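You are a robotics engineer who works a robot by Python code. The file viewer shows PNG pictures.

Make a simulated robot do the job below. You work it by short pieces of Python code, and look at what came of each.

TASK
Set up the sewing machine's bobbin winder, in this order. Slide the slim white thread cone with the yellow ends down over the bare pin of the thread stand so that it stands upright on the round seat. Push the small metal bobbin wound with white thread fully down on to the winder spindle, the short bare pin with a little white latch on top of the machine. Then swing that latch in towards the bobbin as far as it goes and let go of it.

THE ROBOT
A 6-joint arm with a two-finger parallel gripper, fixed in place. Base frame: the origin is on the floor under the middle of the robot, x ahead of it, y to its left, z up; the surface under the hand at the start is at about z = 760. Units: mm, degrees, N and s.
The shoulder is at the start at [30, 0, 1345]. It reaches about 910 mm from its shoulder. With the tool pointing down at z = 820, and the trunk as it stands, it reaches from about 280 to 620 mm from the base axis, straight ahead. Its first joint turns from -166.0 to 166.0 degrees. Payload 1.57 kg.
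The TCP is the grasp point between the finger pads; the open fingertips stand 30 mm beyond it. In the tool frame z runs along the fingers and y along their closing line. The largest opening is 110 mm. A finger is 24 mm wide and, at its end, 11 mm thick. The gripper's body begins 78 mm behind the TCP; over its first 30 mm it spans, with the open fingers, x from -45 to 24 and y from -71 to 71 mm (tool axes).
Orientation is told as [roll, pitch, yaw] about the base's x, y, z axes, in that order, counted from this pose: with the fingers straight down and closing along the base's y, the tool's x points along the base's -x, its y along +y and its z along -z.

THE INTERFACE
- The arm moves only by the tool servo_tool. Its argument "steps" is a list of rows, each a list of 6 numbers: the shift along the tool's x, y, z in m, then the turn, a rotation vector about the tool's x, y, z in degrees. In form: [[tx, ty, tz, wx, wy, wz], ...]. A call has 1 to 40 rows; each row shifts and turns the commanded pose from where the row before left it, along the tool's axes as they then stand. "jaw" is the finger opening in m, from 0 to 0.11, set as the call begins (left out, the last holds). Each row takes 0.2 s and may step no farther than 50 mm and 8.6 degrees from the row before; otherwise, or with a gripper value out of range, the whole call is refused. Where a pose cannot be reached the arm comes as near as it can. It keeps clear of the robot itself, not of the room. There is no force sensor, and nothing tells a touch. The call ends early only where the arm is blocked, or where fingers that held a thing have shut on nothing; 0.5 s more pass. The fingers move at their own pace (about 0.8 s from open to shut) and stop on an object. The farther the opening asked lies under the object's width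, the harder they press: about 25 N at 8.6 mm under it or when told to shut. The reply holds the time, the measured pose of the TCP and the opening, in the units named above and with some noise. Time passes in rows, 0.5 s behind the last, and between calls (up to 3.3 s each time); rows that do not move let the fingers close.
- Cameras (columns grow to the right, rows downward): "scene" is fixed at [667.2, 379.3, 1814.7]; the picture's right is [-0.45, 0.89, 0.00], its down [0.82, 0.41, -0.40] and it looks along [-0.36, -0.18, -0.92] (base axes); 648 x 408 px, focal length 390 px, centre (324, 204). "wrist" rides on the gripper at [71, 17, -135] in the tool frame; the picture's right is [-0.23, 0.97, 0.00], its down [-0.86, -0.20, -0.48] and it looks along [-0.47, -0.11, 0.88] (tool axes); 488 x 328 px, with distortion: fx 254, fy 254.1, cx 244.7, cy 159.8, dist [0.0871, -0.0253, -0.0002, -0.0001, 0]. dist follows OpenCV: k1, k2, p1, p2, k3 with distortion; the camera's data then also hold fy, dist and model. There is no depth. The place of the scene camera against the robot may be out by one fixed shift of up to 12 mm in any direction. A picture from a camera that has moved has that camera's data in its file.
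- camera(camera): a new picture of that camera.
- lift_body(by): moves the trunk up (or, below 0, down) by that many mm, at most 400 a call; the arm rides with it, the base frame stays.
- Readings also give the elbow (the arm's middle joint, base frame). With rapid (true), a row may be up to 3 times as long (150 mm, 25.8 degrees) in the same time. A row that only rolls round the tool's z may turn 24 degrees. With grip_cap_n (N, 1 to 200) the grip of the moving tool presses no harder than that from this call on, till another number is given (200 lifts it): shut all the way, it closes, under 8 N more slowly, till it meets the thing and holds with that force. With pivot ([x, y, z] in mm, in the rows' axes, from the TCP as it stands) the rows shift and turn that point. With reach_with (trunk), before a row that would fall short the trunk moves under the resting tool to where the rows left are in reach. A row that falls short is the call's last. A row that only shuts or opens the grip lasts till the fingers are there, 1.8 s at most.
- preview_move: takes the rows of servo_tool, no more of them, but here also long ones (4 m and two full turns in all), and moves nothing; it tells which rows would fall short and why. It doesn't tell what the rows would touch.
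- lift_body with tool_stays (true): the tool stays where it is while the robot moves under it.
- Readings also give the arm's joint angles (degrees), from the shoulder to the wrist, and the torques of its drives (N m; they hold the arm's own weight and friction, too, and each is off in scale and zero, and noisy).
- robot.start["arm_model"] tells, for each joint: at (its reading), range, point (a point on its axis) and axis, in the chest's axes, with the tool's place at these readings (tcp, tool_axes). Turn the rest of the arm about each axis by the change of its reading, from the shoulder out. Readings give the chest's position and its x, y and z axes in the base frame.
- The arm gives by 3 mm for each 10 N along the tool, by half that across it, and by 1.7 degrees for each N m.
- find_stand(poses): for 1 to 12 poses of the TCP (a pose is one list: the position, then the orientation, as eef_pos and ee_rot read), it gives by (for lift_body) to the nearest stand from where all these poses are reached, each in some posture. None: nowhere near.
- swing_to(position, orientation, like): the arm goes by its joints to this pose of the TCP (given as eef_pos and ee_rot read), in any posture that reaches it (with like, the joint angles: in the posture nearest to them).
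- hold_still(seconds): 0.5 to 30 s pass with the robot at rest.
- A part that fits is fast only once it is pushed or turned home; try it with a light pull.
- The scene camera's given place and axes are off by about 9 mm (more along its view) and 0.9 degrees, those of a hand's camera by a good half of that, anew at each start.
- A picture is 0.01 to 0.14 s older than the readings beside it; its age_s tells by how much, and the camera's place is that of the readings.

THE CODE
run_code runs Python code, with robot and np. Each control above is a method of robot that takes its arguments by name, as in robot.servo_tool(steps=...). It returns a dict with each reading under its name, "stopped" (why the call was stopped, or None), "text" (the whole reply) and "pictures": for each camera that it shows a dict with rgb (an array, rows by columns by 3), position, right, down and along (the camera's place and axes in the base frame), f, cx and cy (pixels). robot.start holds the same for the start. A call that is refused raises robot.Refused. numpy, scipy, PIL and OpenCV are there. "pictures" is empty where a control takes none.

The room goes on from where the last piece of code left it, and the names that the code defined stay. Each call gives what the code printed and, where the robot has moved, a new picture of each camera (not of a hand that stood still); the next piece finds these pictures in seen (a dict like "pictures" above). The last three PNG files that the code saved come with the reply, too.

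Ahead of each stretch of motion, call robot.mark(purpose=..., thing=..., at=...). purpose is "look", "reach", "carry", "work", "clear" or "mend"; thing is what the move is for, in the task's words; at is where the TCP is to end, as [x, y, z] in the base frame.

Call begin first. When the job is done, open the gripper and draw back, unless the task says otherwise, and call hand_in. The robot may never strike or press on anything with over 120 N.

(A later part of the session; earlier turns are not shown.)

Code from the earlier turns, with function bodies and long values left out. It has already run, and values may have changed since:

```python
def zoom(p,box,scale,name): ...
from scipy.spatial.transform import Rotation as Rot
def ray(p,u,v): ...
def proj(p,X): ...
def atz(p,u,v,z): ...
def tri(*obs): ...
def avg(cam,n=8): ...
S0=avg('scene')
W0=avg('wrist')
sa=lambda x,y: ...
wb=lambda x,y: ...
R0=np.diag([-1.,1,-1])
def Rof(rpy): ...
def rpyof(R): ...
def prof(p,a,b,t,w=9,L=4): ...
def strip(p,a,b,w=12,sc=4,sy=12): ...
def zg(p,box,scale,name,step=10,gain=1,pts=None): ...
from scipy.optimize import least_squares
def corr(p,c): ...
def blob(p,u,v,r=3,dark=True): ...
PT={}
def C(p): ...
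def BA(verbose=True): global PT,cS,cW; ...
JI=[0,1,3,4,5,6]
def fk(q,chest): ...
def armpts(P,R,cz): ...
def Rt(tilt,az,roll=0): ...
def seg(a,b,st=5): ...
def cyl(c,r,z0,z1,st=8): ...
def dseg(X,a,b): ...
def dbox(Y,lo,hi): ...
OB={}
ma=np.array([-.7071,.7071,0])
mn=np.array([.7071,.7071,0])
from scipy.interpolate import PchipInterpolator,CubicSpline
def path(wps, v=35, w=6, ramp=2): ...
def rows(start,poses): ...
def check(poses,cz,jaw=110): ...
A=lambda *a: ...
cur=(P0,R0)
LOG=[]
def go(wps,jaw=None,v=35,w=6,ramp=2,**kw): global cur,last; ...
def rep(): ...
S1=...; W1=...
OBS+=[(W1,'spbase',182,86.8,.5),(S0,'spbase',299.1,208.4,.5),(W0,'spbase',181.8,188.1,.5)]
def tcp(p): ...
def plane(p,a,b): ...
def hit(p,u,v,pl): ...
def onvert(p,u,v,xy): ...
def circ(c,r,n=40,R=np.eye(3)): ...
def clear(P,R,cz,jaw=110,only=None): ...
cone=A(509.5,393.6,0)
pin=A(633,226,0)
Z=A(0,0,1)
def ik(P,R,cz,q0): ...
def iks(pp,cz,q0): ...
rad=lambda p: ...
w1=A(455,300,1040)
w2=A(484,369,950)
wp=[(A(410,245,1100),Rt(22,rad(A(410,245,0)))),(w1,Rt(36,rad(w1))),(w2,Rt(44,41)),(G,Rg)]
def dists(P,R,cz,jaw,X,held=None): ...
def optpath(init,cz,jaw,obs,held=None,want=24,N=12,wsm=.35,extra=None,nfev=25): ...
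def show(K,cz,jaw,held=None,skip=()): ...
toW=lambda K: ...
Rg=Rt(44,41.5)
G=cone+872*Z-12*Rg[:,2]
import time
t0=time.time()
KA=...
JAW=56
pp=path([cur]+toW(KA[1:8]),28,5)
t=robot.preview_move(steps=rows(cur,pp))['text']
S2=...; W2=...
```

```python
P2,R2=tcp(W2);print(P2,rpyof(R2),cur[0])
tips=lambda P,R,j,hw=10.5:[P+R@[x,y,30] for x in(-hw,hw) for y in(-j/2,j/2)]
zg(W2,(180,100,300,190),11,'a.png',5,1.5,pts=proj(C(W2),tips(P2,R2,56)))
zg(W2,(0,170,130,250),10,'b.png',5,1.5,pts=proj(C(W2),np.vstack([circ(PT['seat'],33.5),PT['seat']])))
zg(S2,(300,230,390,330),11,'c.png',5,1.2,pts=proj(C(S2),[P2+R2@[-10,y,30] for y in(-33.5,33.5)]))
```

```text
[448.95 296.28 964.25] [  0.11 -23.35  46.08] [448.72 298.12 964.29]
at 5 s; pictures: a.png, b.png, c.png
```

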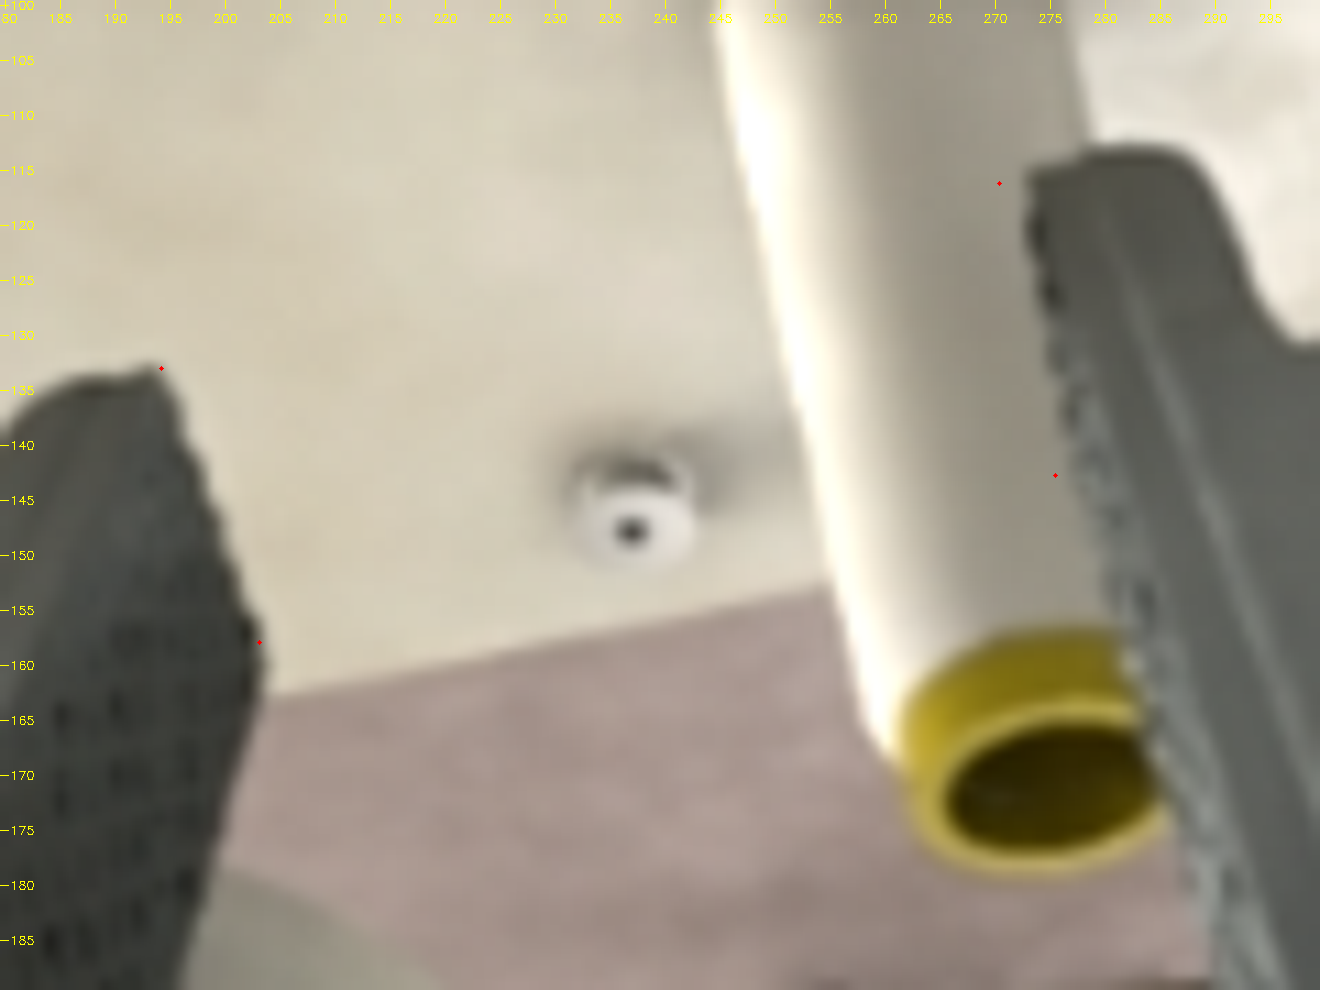

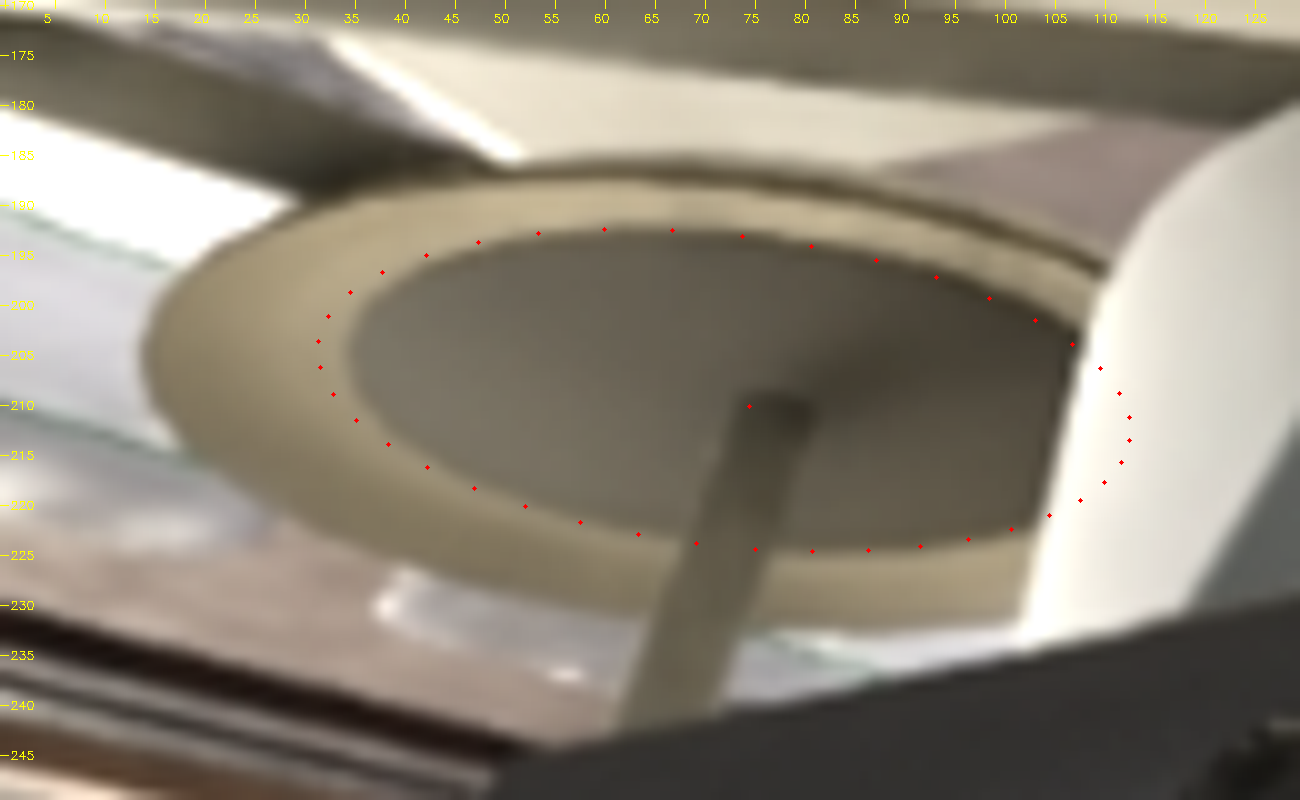

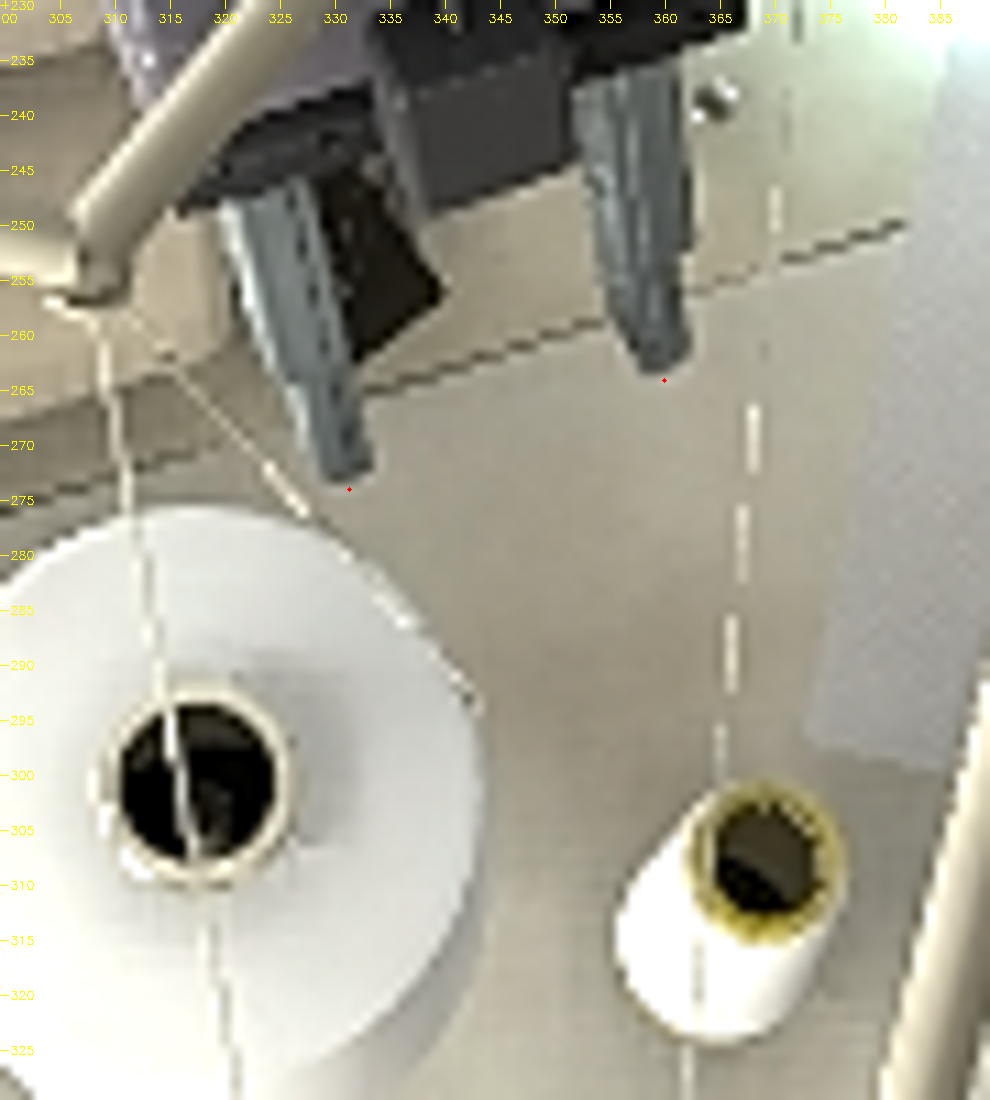

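```python
P0,R0_=tcp(W0);P1,R1=tcp(W1)
KN=[(W0,P0+R0@[10.5,-56,30],158.8,141,.8),(W0,P0+R0@[-10.5,-56,30],170.5,166.5,.8),(W0,P0+R0@[10.5,56,30],311.6,105.8,.8),
    (W2,P2+R2@[10.5,-29,30],193.8,132.8,.8),(W2,P2+R2@[-10.5,-29,30],203.2,158,.8),(W2,P2+R2@[10.5,29,30],273,114.8,.8),
    (S0,P0+R0@[-9,-61,30],385,102.7,1),(S0,P0+R0@[-9,61,30],450.5,128.5,1),(S1,P1+R1@[-9,-61,30],291.8,191,1),(S2,P2+R2@[-9,-34,30],331,273,.7),(S2,P2+R2@[-9,34,30],360,263.2,.7)]
OBS=[o for o in OBS if not(o[0] is S0 and o[1]=='conetop')]
OBS+=[(S0,'conetop',369.2,307.6,.4),(W2,'conetop',275.7,171,.5),(W2,'bob',237,147.8,.3),(W2,'seat',77,210.2,.5)]
BA()
S=C(S0);print('pin top',onvert(S,267.8,317.7,PT['seat']))
print('thread',[hit(C(W2),*q,plane(S,(376,190),(353.7,405))) for q in[(371,2),(333,74)]])
print('edge',[(X:=atz(C(W2),*q,PT['h3'][2]))@mn for q in[(0,57),(250,0)]])
cone=PT['conetop']*[1,1,0];pin=PT['seat']*[1,1,0]
X=np.vstack([circ([567,301,935],51),circ([567,301,985],52),circ(PT['conetop'],14.5),circ([*PT['conetop'][:2],765],20),circ(PT['seat'],33.5)])
zg(W2,(0,60,320,250),4.5,'a.png',20,1.3,pts=proj(C(W2),X));zg(S0,(240,260,400,380),8,'b.png',pts=proj(S,X))
```

```text
cS [-0.58 -7.16 27.96 -1.23 -1.13 -0.03] cW [ 5.28  1.3  -8.17 -0.08  0.11  0.35] sd [0.52 0.49 0.82 0.11 0.11 0.17] cost 21.311307040826712 116
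bob [617.87 423.   772.02] [1.62 1.54 2.13]
conetop [510.25 393.72 903.28] [0.9  0.94 1.11]
h1 [186.73 352.43 987.15] [0.78 0.88 1.42]
h1b [228.53 355.57 987.19] [0.78 0.84 1.4 ]
h2 [252.61 334.48 987.17] [0.78 0.81 1.39]
h3 [337.18 232.9  986.82] [0.59 0.55 1.32]
h4 [417.38 146.81 986.53] [0.81 0.58 1.34]
h5 [338.66 170.16 986.87] [0.63 0.56 1.37]
hbig [217.45 348.46 986.85] [0.76 0.85 1.4 ]
hend [452.13 100.35 986.23] [0.95 0.7  1.36]
poleb [609.41 129.58 761.23] [3.87 3.78 5.01]
ring [290.57 242.21 987.04] [0.93 0.9  1.4 ]
seat [634.22 226.57 924.63] [1.44 0.64 1.16]
spbase [398.17 162.94 987.34] [0.92 0.66 1.85]
pin top [ 633.93  226.6  1027.01]
thread [array([350.  , 325.68, 917.08]), array([388.61, 338.46, 922.08])]
edge [np.float64(433.39712218190965), np.float64(433.98294002716216)]
at 5 s; pictures: a.png, b.png
```

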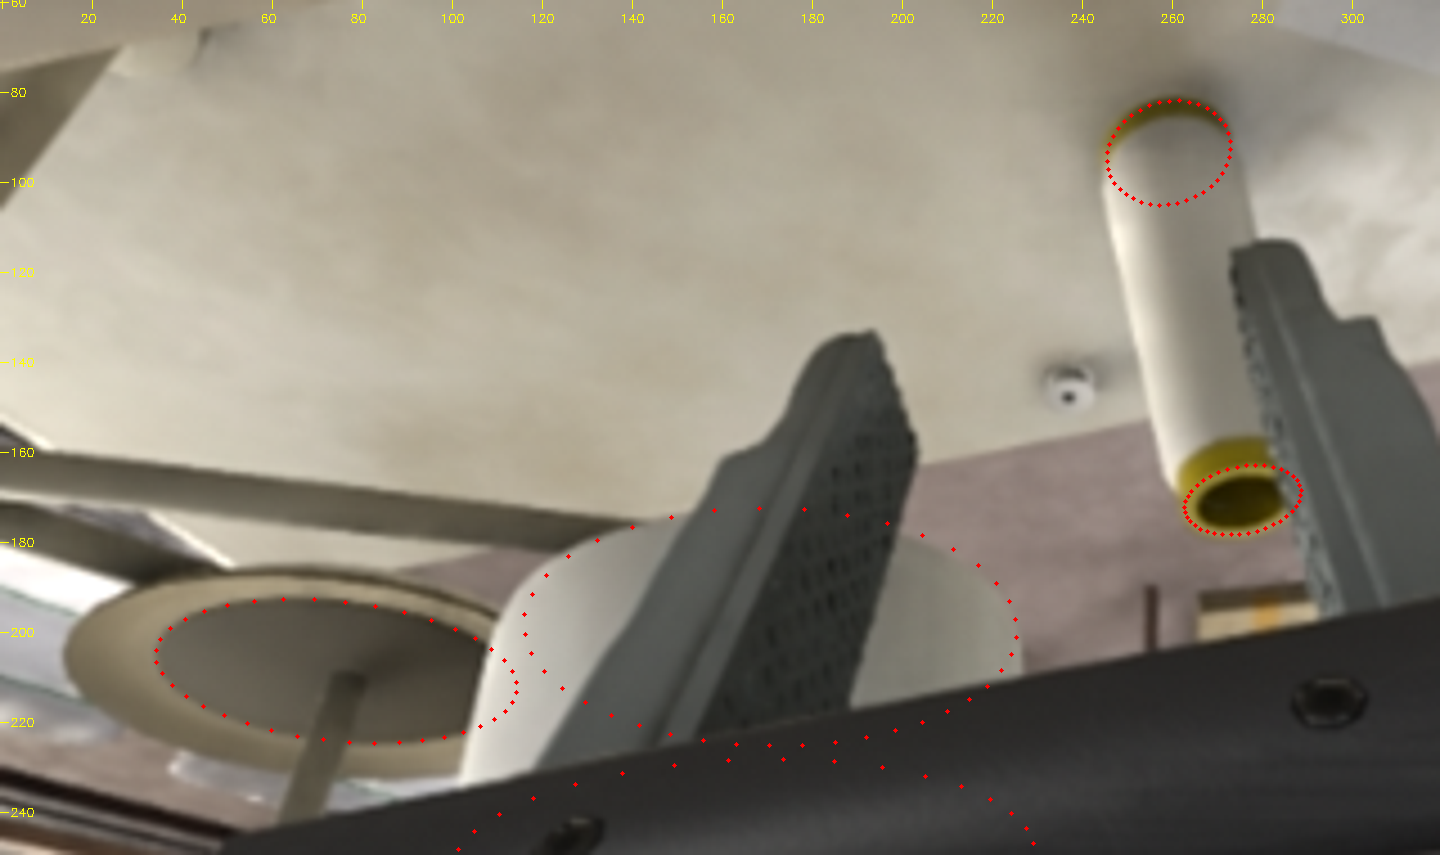

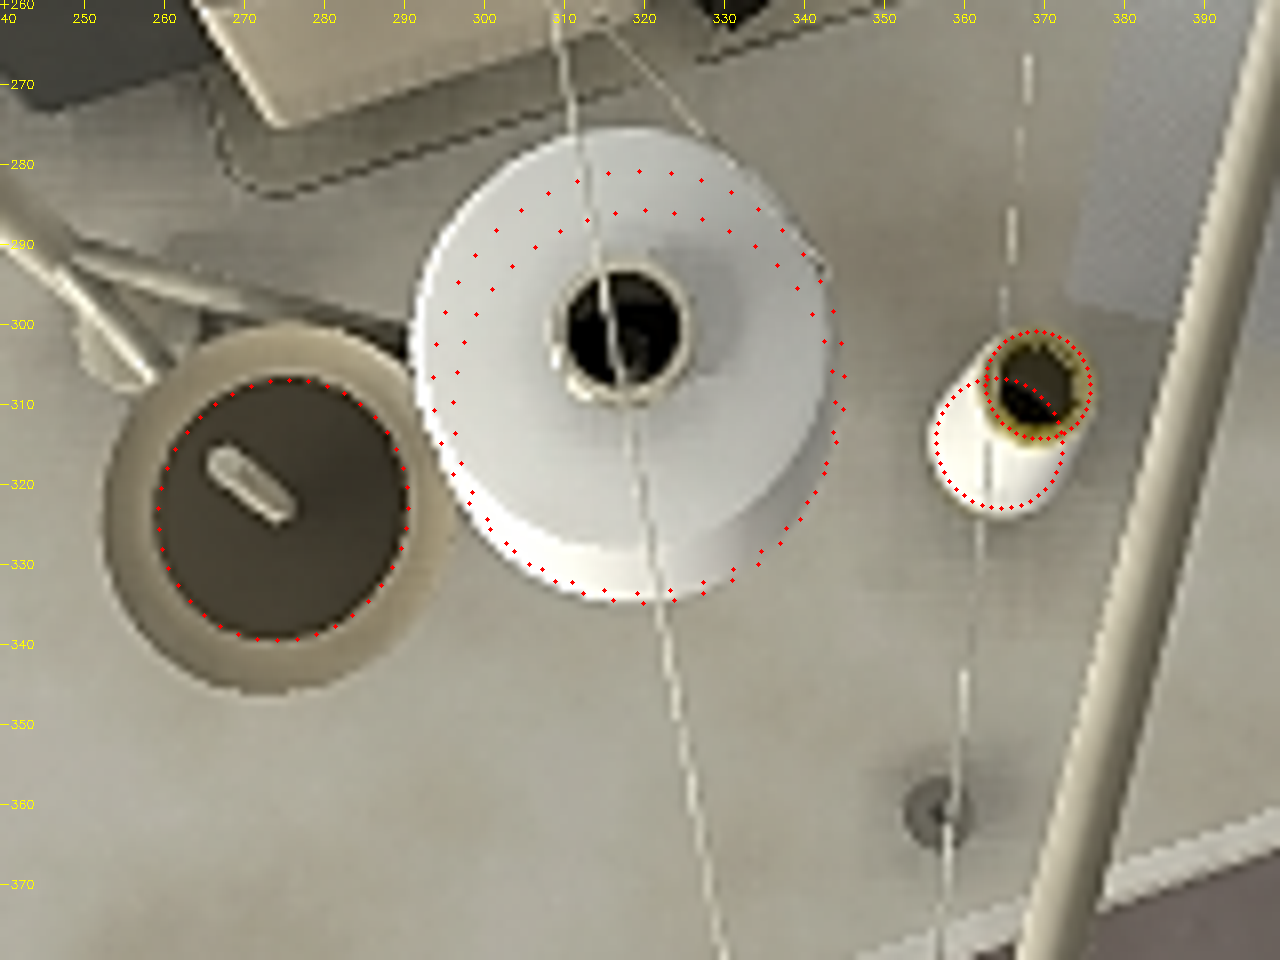

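```python
OB['big']=(np.vstack([cyl((568.5,299.7),52,918,990),cyl((568.5,299.7),50.5,990,1060),cyl((568.5,299.7),16,1050,1072)]),0)
OB['cone']=(np.vstack([cyl(cone,20,762,860),cyl(cone,18,860,903)]),0)
G=cone+873*Z-12*Rg[:,2]+A(-.7,1,0);KA[-1,:3]=G;KA[-2,:3]+=A(-1,1,0)
show(KA[7:],1345.5,56)
pp=path([cur]+toW(KA[8:]),20,4)
t=robot.preview_move(steps=rows(cur,pp))['text'];print(t)
if 'would fall short' not in t:
    go(toW(KA[8:]),v=20,w=4)
    W3=avg('wrist');S3=avg('scene',4);P3,R3=tcp(W3);print(P3,rpyof(R3),R3.T@(cone+873*Z-P3))
    X=np.vstack([circ(PT['conetop'],14.5),circ([*PT['conetop'][:2],765],20),circ(PT['bob'],10.5)])
    zg(W3,(0,0,488,250),3,'a.png',20,1.3,pts=proj(C(W3),X));zg(S3,(240,150,440,370),5,'b.png')
```

```text
[449. 298. 964.  24.  46.] [-24. -13.  18.] {'thread': (13, 'body')}
[455. 320. 955.  26.  48.] [-24. -15.  18.] {'big': (18, 'fing'), 'thread': (12, 'body')}
[462. 341. 954.  29.  49.] [-21. -18.  17.] {'big': (18, 'fing'), 'thread': (16, 'body'), 'knobs': (19, 'cam')}
[471. 359. 952.  33.  49.] [-16. -23.  15.] {'big': (19, 'fing'), 'thread': (12, 'wrist'), 'mach': (19, 'cam'), 'knobs': (20, 'cam')}
[483. 373. 944.  37.  48.] [-10. -27.  13.] {'big': (15, 'body'), 'thread': (11, 'wrist'), 'mach': (17, 'cam'), 'knobs': (20, 'cam'), 'cone': (17, 'fing')}
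[496. 384. 921.  41.  45.] [ -2. -33.  12.] {'big': (11, 'body'), 'thread': (6, 'wj'), 'mach': (11, 'cam'), 'cone': (6, 'fing')}
[503. 389. 882.  44.  42.] [  6. -37.  11.] {'big': (9, 'body'), 'thread': (5, 'wj'), 'mach': (17, 'cam'), 'cone': (7, 'fing')}
every row is in reach
stopped None pos [504.4 390.5 882.7] err [1.09 1.3  1.07] rot err [ 0.05  0.05 -0.03] grip 56.1 
q [-38.7, 81.4, 0.0, 86.7, 5.9, -37.3, 10.8] tau [-2.16, -20.1, 0.22, -1.07, -0.13, -0.83, -0.24] chest [-0.8, -0.4, 1345.5] t 7.3
[503.94 389.37 881.86] [  0.11 -43.94  41.36] [ 0.67 -0.92 11.66]
at 7 s; pictures: scene, wrist, a.png, b.png
```

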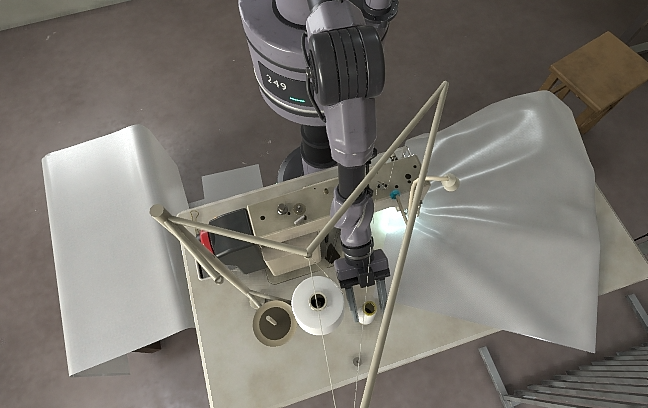

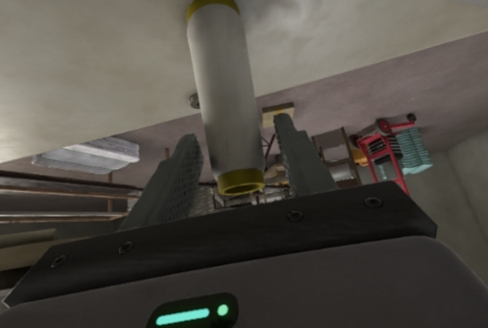

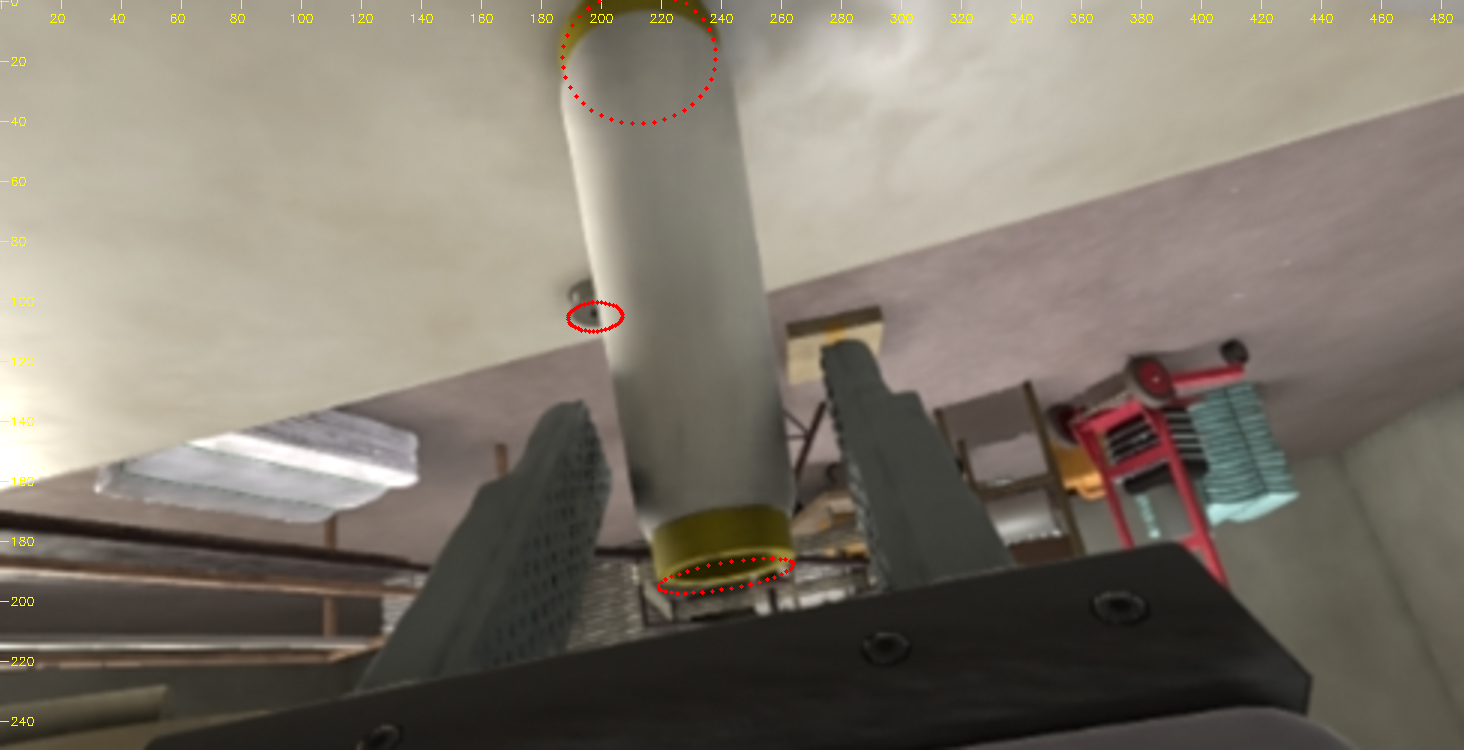

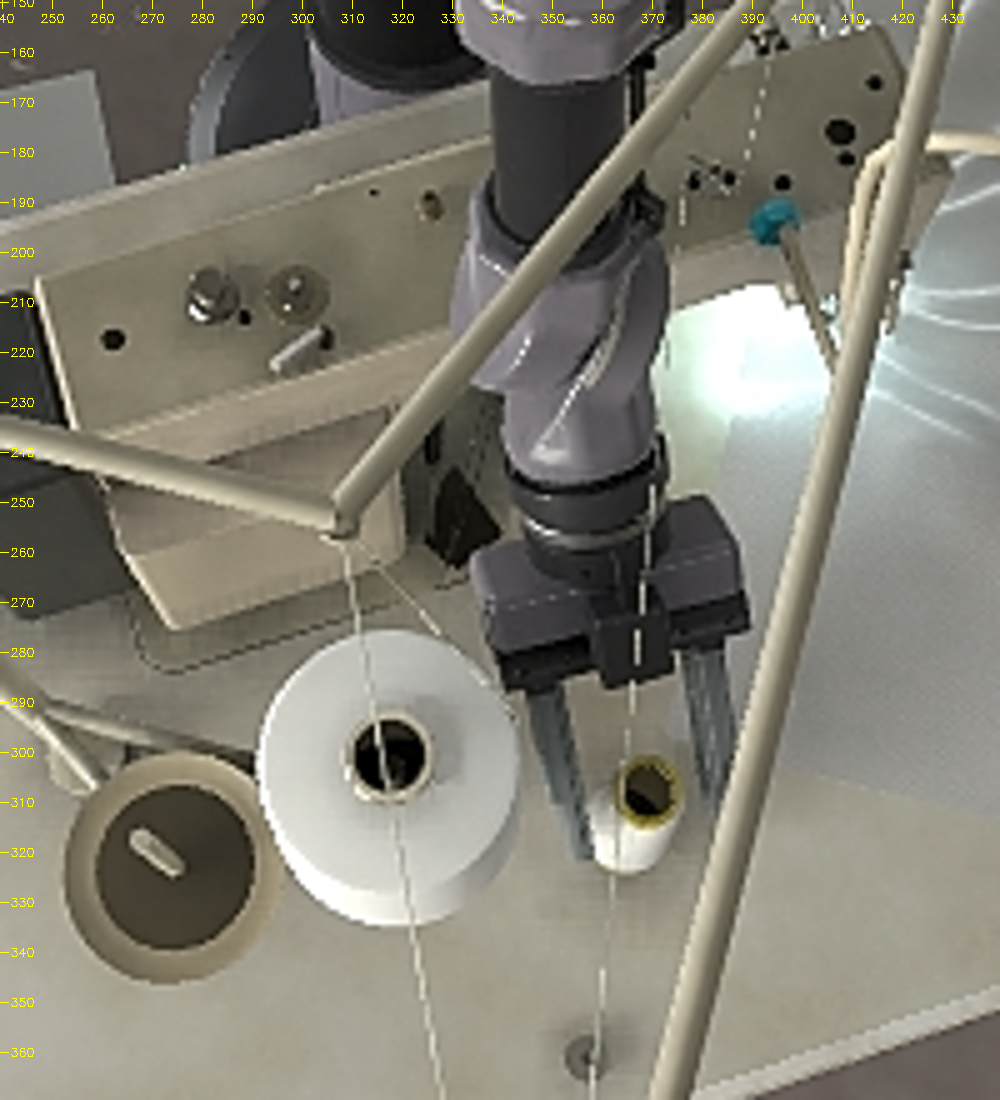

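```python
def grip(jaw,cap=None,n=1):
    global last
    kw={} if cap is None else {'grip_cap_n':cap}
    last=robot.servo_tool(steps=[[0]*6]*n,jaw=jaw/1000,**kw);LOG.append(last);rep()
print(blob(W3,197.5,104,2))
zg(W3,(180,85,275,205),9,'c.png',5,1.5)
grip(0,20)
W4=avg('wrist');P4,R4=tcp(W4);print(P4)
zg(W4,(150,0,330,210),5,'a.png',10,1.3,pts=proj(C(W4),X))
held=(Rg.T@(cone+893*Z-G),Rg.T@(cone+770*Z-G),22)
OB['seat']=(np.vstack([cyl(pin,47,915,932),seg((604,132,915),(568,300,915)),seg((604,132,915),(634,226,915))]),3)
OB['pin']=(seg(pin+925*Z,pin+1024*Z),4)
OB['bbox']=(np.array([ma*a+mn*b+[0,0,z] for a in np.arange(-275,-140,8) for b,z in [(b,915) for b in np.arange(435,472,8)]+[(470,z) for z in np.arange(800,915,10)]]),0)
Rp=Rt(44,22);off=Rg.T@(G-(cone+762.5*Z))
H=pin+1040*Z+Rp@off;print(H)
KB=optpath([[*(G+8*Z),44,42],KA[-2],KA[-3],KA[-4],[462,335,975,30,47],[465,280,1060,34,36],[530,230,1150,41,25],[*H,44,22]],1345.5,36,['big','thread','thread2','mach','knobs','lamp','seat','pin','pole','bbox','rods'],held=held,N=18,nfev=40,extra=lambda k:(k[4]-rad(k))*np.clip((k[2]-950)/60,0,1)*1.5)
show(KB,1345.5,36,held,skip=('cone',))
```

```text
(np.float64(197.48), np.float64(104.09))
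stopped None pos [504.4 390.6 882.6] err [1.09 1.4  0.97] rot err [ 0.05  0.05 -0.03] grip 37.6 
q [-38.7, 81.5, 0.0, 86.7, 5.9, -37.3, 10.8] tau [-1.72, -20.77, 0.46, -0.94, -0.17, -0.86, -0.18] chest [-0.8, -0.4, 1345.5] t 8.7
[503.98 389.46 881.82]
[ 626.16  224.62 1159.13]
[503. 389. 890.  44.  42.] [  5. -37.  11.] {'big': (9, 'body'), 'thread': (3, 'wj'), 'mach': (17, 'cam')}
[490. 380. 929.  39.  45.] [ -3. -30.  11.] {'big': (13, 'body'), 'thread': (9, 'wj'), 'mach': (13, 'cam'), 'knobs': (18, 'cam')}
[481. 366. 948.  36.  47.] [ -9. -26.  13.] {'big': (16, 'body'), 'thread': (11, 'wrist'), 'mach': (18, 'cam'), 'knobs': (21, 'cam')}
[474. 353. 955.  33.  46.] [-11. -23.  13.] {'big': (20, 'body'), 'thread': (14, 'wrist'), 'mach': (21, 'cam'), 'knobs': (21, 'cam')}
[468. 338. 958.  31.  45.] [ -9. -21.  12.] {'big': (19, 'fing'), 'thread': (16, 'body'), 'knobs': (19, 'cam')}
[464. 321. 962.  30.  42.] [ -5. -22.  10.] {'big': (16, 'fing'), 'thread': (11, 'body'), 'knobs': (18, 'cam')}
[462. 301. 972.  31.  38.] [  0. -25.   8.] {'big': (17, 'fing'), 'thread': (12, 'body')}
[463. 286. 988.  32.  35.] [  5. -28.   8.] {'big': (19, 'fing')}
[ 467.  273. 1008.   34.   32.] [  7. -29.   8.] {'big': (21, 'fing'), 'Hbbox': 21}
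[ 474.  259. 1030.   35.   30.] [  8. -30.   8.] {'Hbig': 21, 'Hbbox': 19}
[ 482.  245. 1051.   36.   28.] [  8. -30.   7.] {'Hbig': 21}
[ 492.  232. 1072.   37.   27.] [  7. -28.   7.] {'big': (21, 'fing')}
[ 504.  221. 1091.   38.   25.] [  7. -26.   6.] {'big': (21, 'fing')}
[ 520.  213. 1108.   38.   23.] [  6. -23.   6.] {}
[ 539.  208. 1124.   39.   22.] [  5. -19.   5.] {}
[ 562.  208. 1138.   40.   21.] [  4. -16.   4.] {'Hbig': 19}
[ 591.  214. 1150.   42.   21.] [  1. -13.   5.] {'pole': (19, 'body'), 'Hbig': 17, 'Hpin': 17}
[ 626.  225. 1159.   44.   22.] [ -5. -11.   9.] {'pole': (10, 'body'), 'Hpin': -2}
at 9 s; pictures: scene, wrist, c.png, a.png
```

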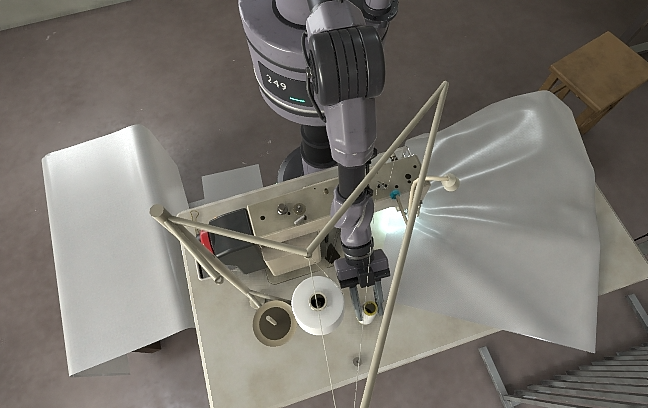

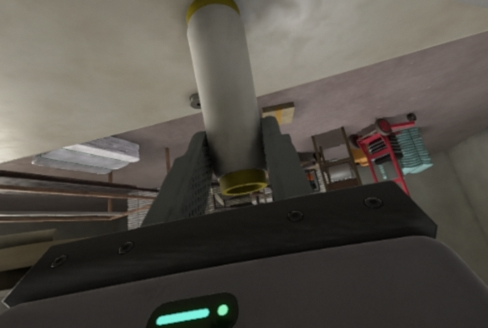

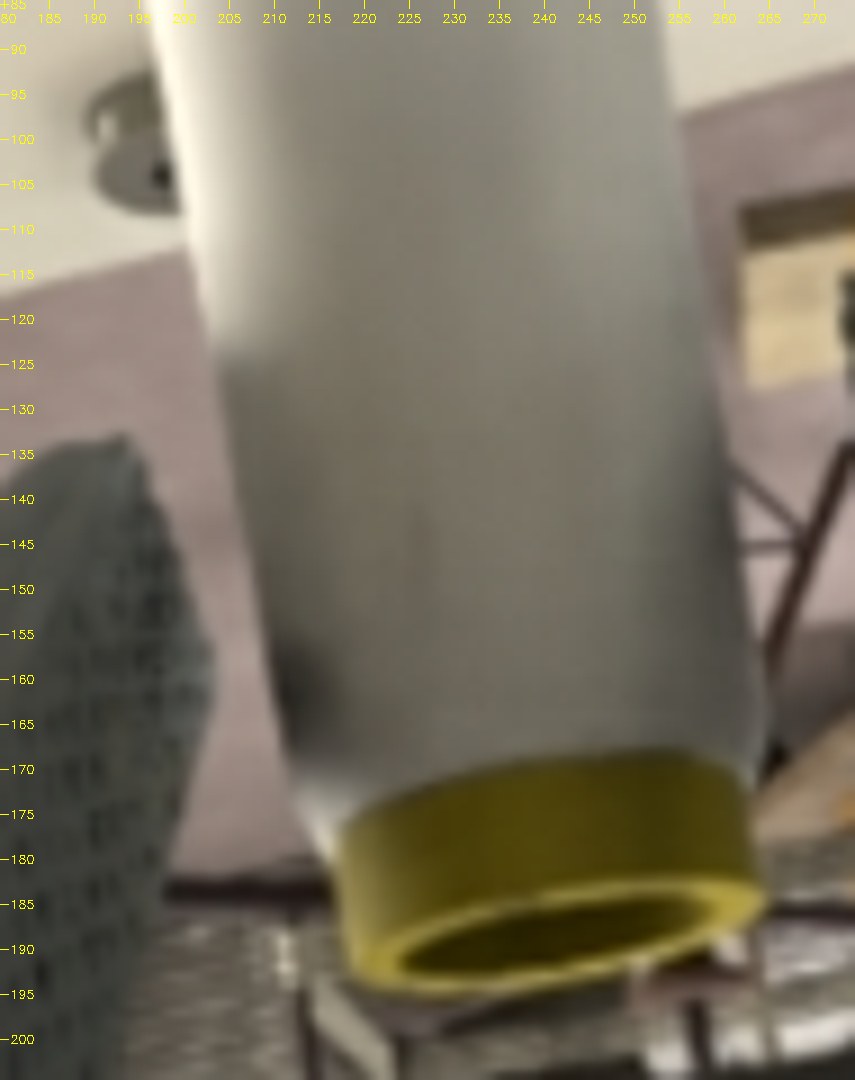

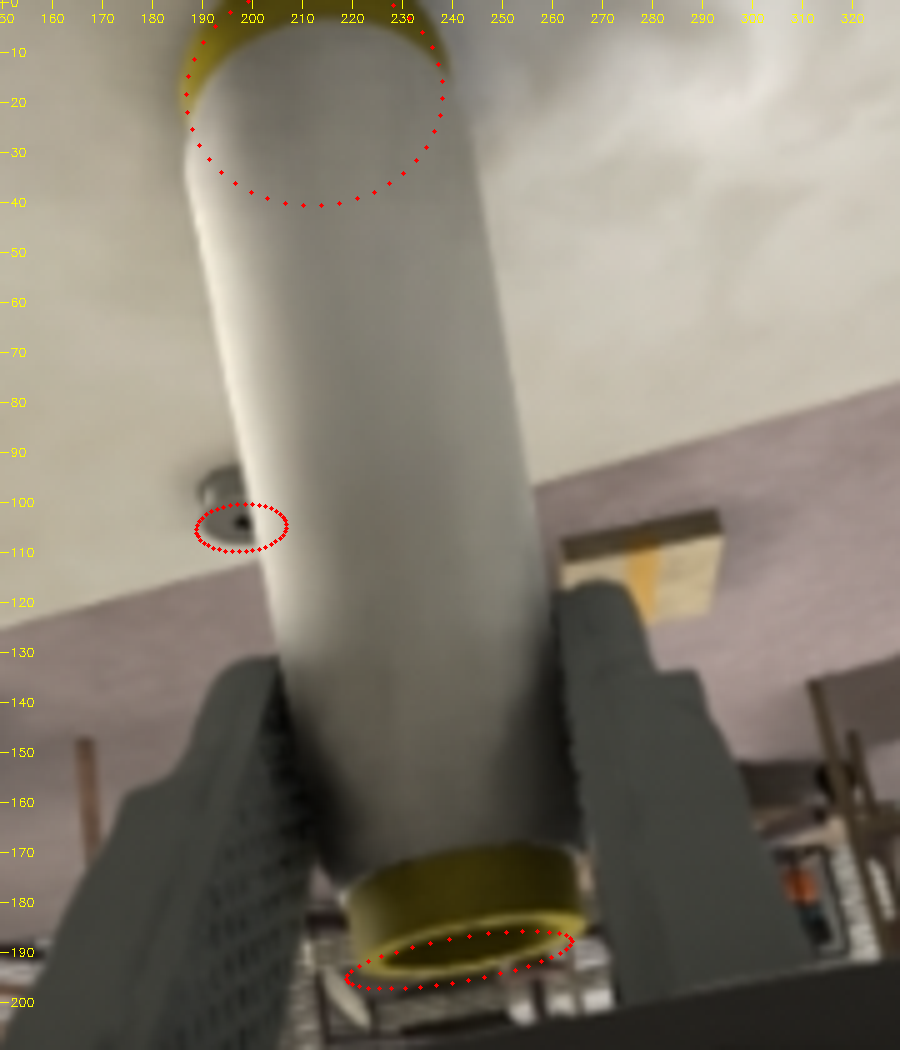

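```python
OBS+=[(W3,'conetop',241.2,188.6,.5),(W3,'bob',197.5,104.1,.4)]
BA();S=C(S0);cone=PT['conetop']*[1,1,0];pin=PT['seat']*[1,1,0];print('pin top',onvert(S,267.8,317.7,PT['seat']))
off=R4.T@(P4-(cone+762.5*Z));print(off)
H=pin+1048*Z+Rp@off
KB[-1,:3]=H;KB[-2,2]+=9;KB[-3,2]+=8;KB[-4,2]+=6;KB[-5,2]+=3
wp=toW(np.vstack([KB[:1],[[499,386.5,910,42,43.7]],KB[1:]]))
pp=path([cur]+wp,26,4.5);check(pp,1345.5,38)
t=robot.preview_move(steps=rows(cur,pp))['text'];print(t)
if 'would fall short' not in t:
    robot.mark(purpose='carry',thing='slim white thread cone',at=[round(float(x)) for x in H-123*Z])
    go(wp,v=26,w=4.5)
    W5=avg('wrist');S5=avg('scene',4);P5,R5=tcp(W5);print(P5,rpyof(R5),P5-R5@off-pin)
    Xh=(np.vstack([circ(PT['conetop'],14.5),circ([*PT['conetop'][:2],765],20)])-P4)@R4
    zg(W5,(0,0,488,250),3,'a.png',20,1.3,pts=proj(C(W5),P5+Xh@R5.T));zg(S5,(190,230,350,360),8,'b.png',pts=proj(S,P5+Xh[::2]@R5.T))
```

```text
cS [-0.15 -8.03 26.99 -1.31 -1.17 -0.06] cW [ 5.42  1.55 -8.04  0.01  0.09  0.29] sd [0.45 0.47 0.8  0.1  0.09 0.16] cost 24.587733067354343 120
bob [618.8  423.39 769.83] [1.38 1.02 1.24]
conetop [510.85 394.39 901.19] [0.84 0.61 0.54]
h1 [186.39 352.39 986.13] [0.77 0.82 1.27]
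h1b [228.27 355.58 986.18] [0.78 0.78 1.26]
h2 [252.4  334.46 986.17] [0.78 0.76 1.25]
h3 [337.22 232.86 985.85] [0.58 0.53 1.16]
h4 [417.68 146.58 985.55] [0.77 0.58 1.18]
h5 [338.77 169.93 985.88] [0.62 0.55 1.2 ]
hbig [217.17 348.44 985.84] [0.76 0.8  1.25]
hend [452.54 100.02 985.24] [0.91 0.69 1.19]
poleb [610.1  129.58 760.7 ] [3.9  3.76 5.18]
ring [290.49 242.04 986.04] [0.93 0.88 1.25]
seat [634.87 226.7  924.14] [1.34 0.63 1.07]
spbase [398.41 162.75 986.41] [0.9  0.66 1.72]
pin top [ 634.55  226.74 1026.94]
[-76.79   1.02 -91.72]
20 {'rods': (73, 'fore', 2), 'pole': (10, 'body', 19), 'big': (9, 'body', 0), 'thread': (2, 'wj', 1), 'lamp': (69, 'body', 0), 'mach': (12, 'cam', 2), 'knobs': (17, 'cam', 5), 'thread2': (53, 'box', 3), 'cone': (-1, 'fing', 1), 'seat': (69, 'fing', 5), 'pin': (103, 'fing', 12), 'bbox': (67, 'cam', 0), 'reach': (138, '', 0)}
every row is in reach
stopped None pos [ 627.   224.1 1168. ] err [ 0.37 -0.38  0.68] rot err [ 0.07  0.03 -0.33] grip 37.5 
q [-20.1, 41.5, 0.0, 102.7, -6.1, -9.6, 9.7] tau [-1.79, -19.23, 0.15, -3.46, -0.05, -1.09, -0.26] chest [-0.7, -0.3, 1345.5] t 13.1
[ 627.29  223.29 1167.15] [  0.12 -43.9   21.69] [   0.41   -1.12 1047.82]
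at 13 s; pictures: scene, wrist, a.png, b.png
```

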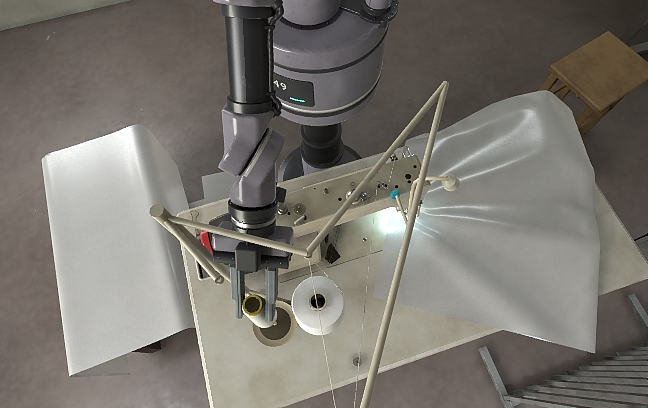

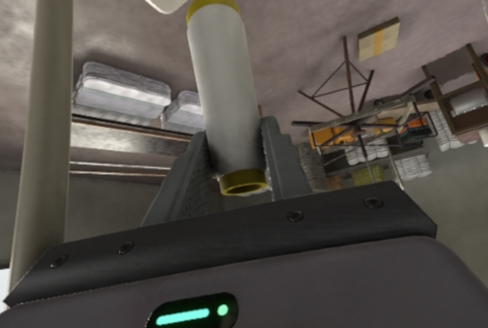

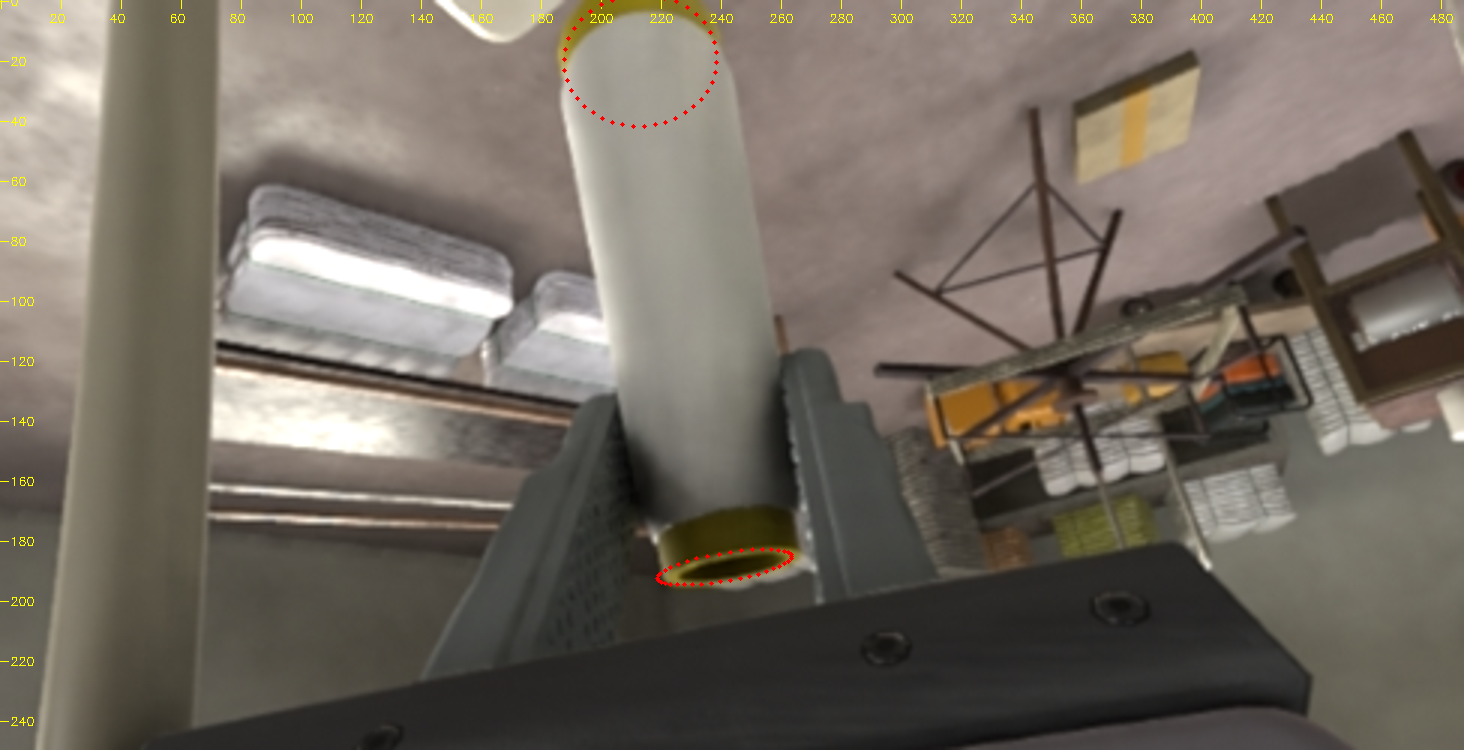

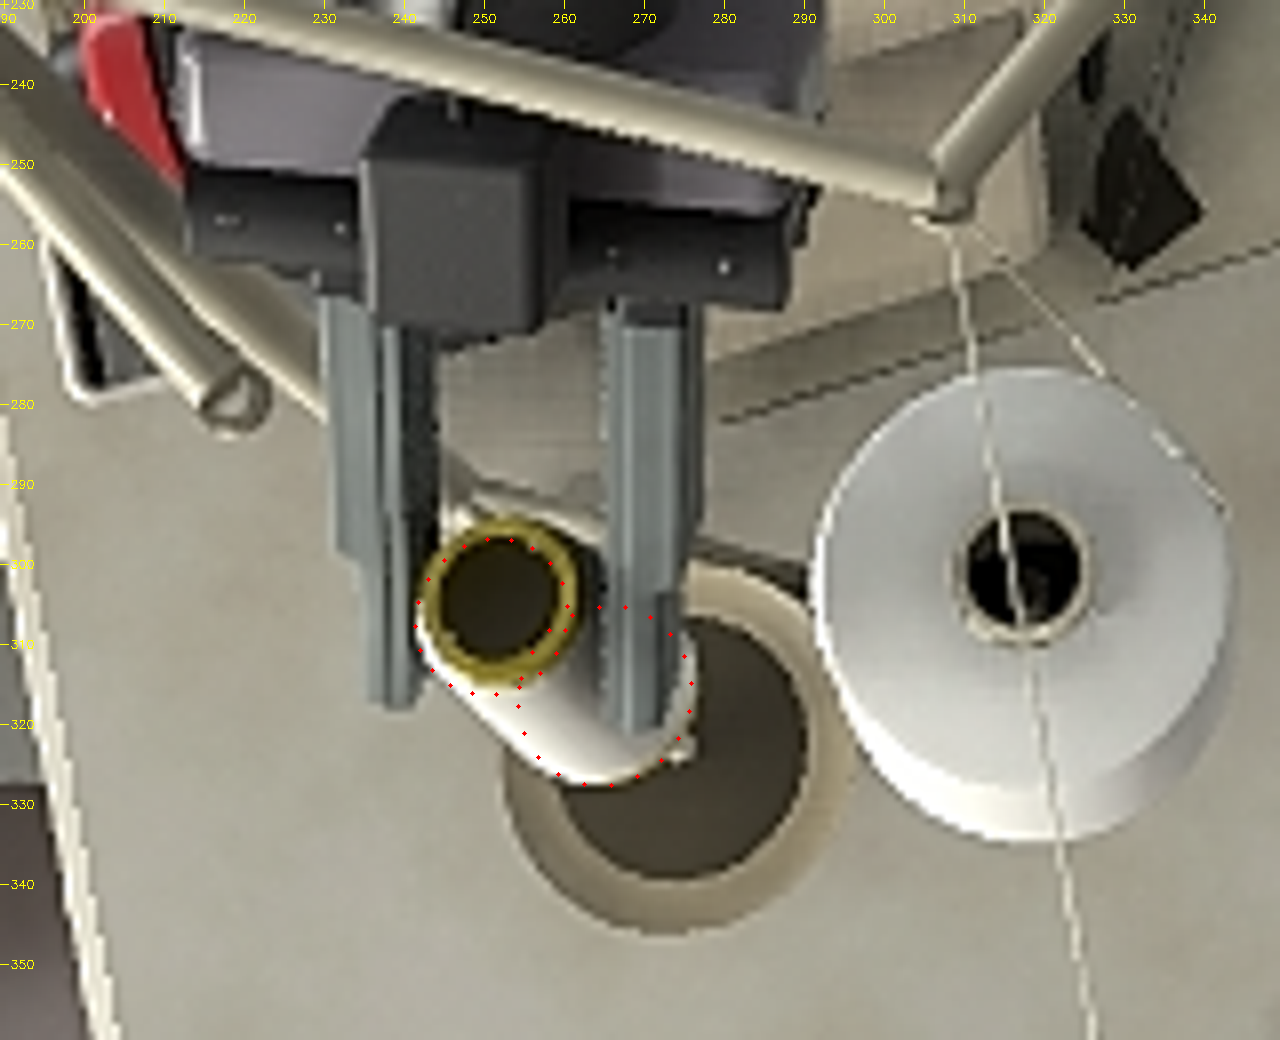

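```python
print(proj(S,[P5+R5@[-9,y,30] for y in(-24.8,24.8)]))
ct=P5+R5@(R4.T@(PT['conetop']-P4)+[0,1.1,0])
KN+=[(S5,P5+R5@[-9,-24.8,30],238.4,318.3,.7),(S5,P5+R5@[-9,24.8,30],269,321,.7),(S5,ct,252,304.5,.6)]
BA();S=C(S0);cone=PT['conetop']*[1,1,0];pin=PT['seat']*[1,1,0];print('pin top',onvert(S,267.8,317.7,PT['seat']))
off=R4.T@(P4-(cone+761.5*Z));off[1]=.5;print(off,P5-R5@off-pin)
pl=plane(C(W5),(54.5,0),(38.5,243));print('pole',hit(S,200,251.5,pl),hit(S,245,291,pl))
D=pin+985*Z+Rp@off
go([(pin+1036*Z+Rp@off,Rp),(D,Rp)],v=12,ramp=2)
W6=avg('wrist');S6=avg('scene',4);P6,R6=tcp(W6);print(P6,rpyof(R6),P6-R6@off-pin)
zg(W6,(0,0,488,250),3,'a.png',20,1.3,pts=proj(C(W6),np.vstack([P6+Xh@R6.T,circ([568.5,299.7,1055],50)])));zg(S6,(190,230,350,360),8,'b.png',pts=proj(S,P6+Xh[::2]@R6.T))
```

```text
[[238.43 320.22]
 [269.22 323.14]]
cS [ 0.36 -0.86 24.73 -0.86 -1.22 -0.14] cW [ 5.45  1.59 -8.05  0.02  0.08  0.22] sd [0.45 0.46 0.78 0.1  0.09 0.15] cost 26.598817908987407 126
bob [618.25 422.99 770.28] [1.31 0.97 1.17]
conetop [510.93 394.47 901.14] [0.82 0.59 0.53]
h1 [186.19 352.21 986.  ] [0.77 0.79 1.29]
h1b [228.11 355.44 986.  ] [0.78 0.77 1.27]
h2 [252.3  334.34 985.97] [0.78 0.74 1.26]
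h3 [337.29 232.71 985.58] [0.57 0.52 1.16]
h4 [418.04 146.36 985.19] [0.75 0.57 1.18]
h5 [338.91 169.7  985.62] [0.6  0.54 1.2 ]
hbig [217.   348.27 985.68] [0.75 0.78 1.25]
hend [453.07  99.73 984.84] [0.87 0.68 1.2 ]
poleb [609.85 129.43 760.77] [3.86 3.8  5.15]
ring [290.55 241.82 985.82] [0.92 0.87 1.26]
seat [635.52 226.82 923.98] [1.28 0.6  1.06]
spbase [398.81 162.5  985.77] [0.86 0.65 1.69]
pin top [ 635.84  226.78 1022.93]
[-77.4    0.5  -92.52] [  -0.33   -0.71 1046.82]
pole [ 606.16  132.33 1241.07] [606.26 131.83 917.52]
stopped None pos [ 627.3  223.8 1106. ] err [-0.07 -0.27  0.68] rot err [ 0.07 -0.19 -0.3 ] grip 37.5 
q [-20.0, 49.4, 0.0, 101.9, -0.3, -17.7, 7.8] tau [-1.86, -19.28, 0.45, -3.19, -0.11, -1.13, -0.15] chest [-0.7, -0.4, 1345.5] t 15.0
[ 627.08  222.31 1105.72] [  0.03 -44.    21.77] [ -0.29  -1.74 985.41]
at 15 s; pictures: scene, wrist, a.png, b.png
```

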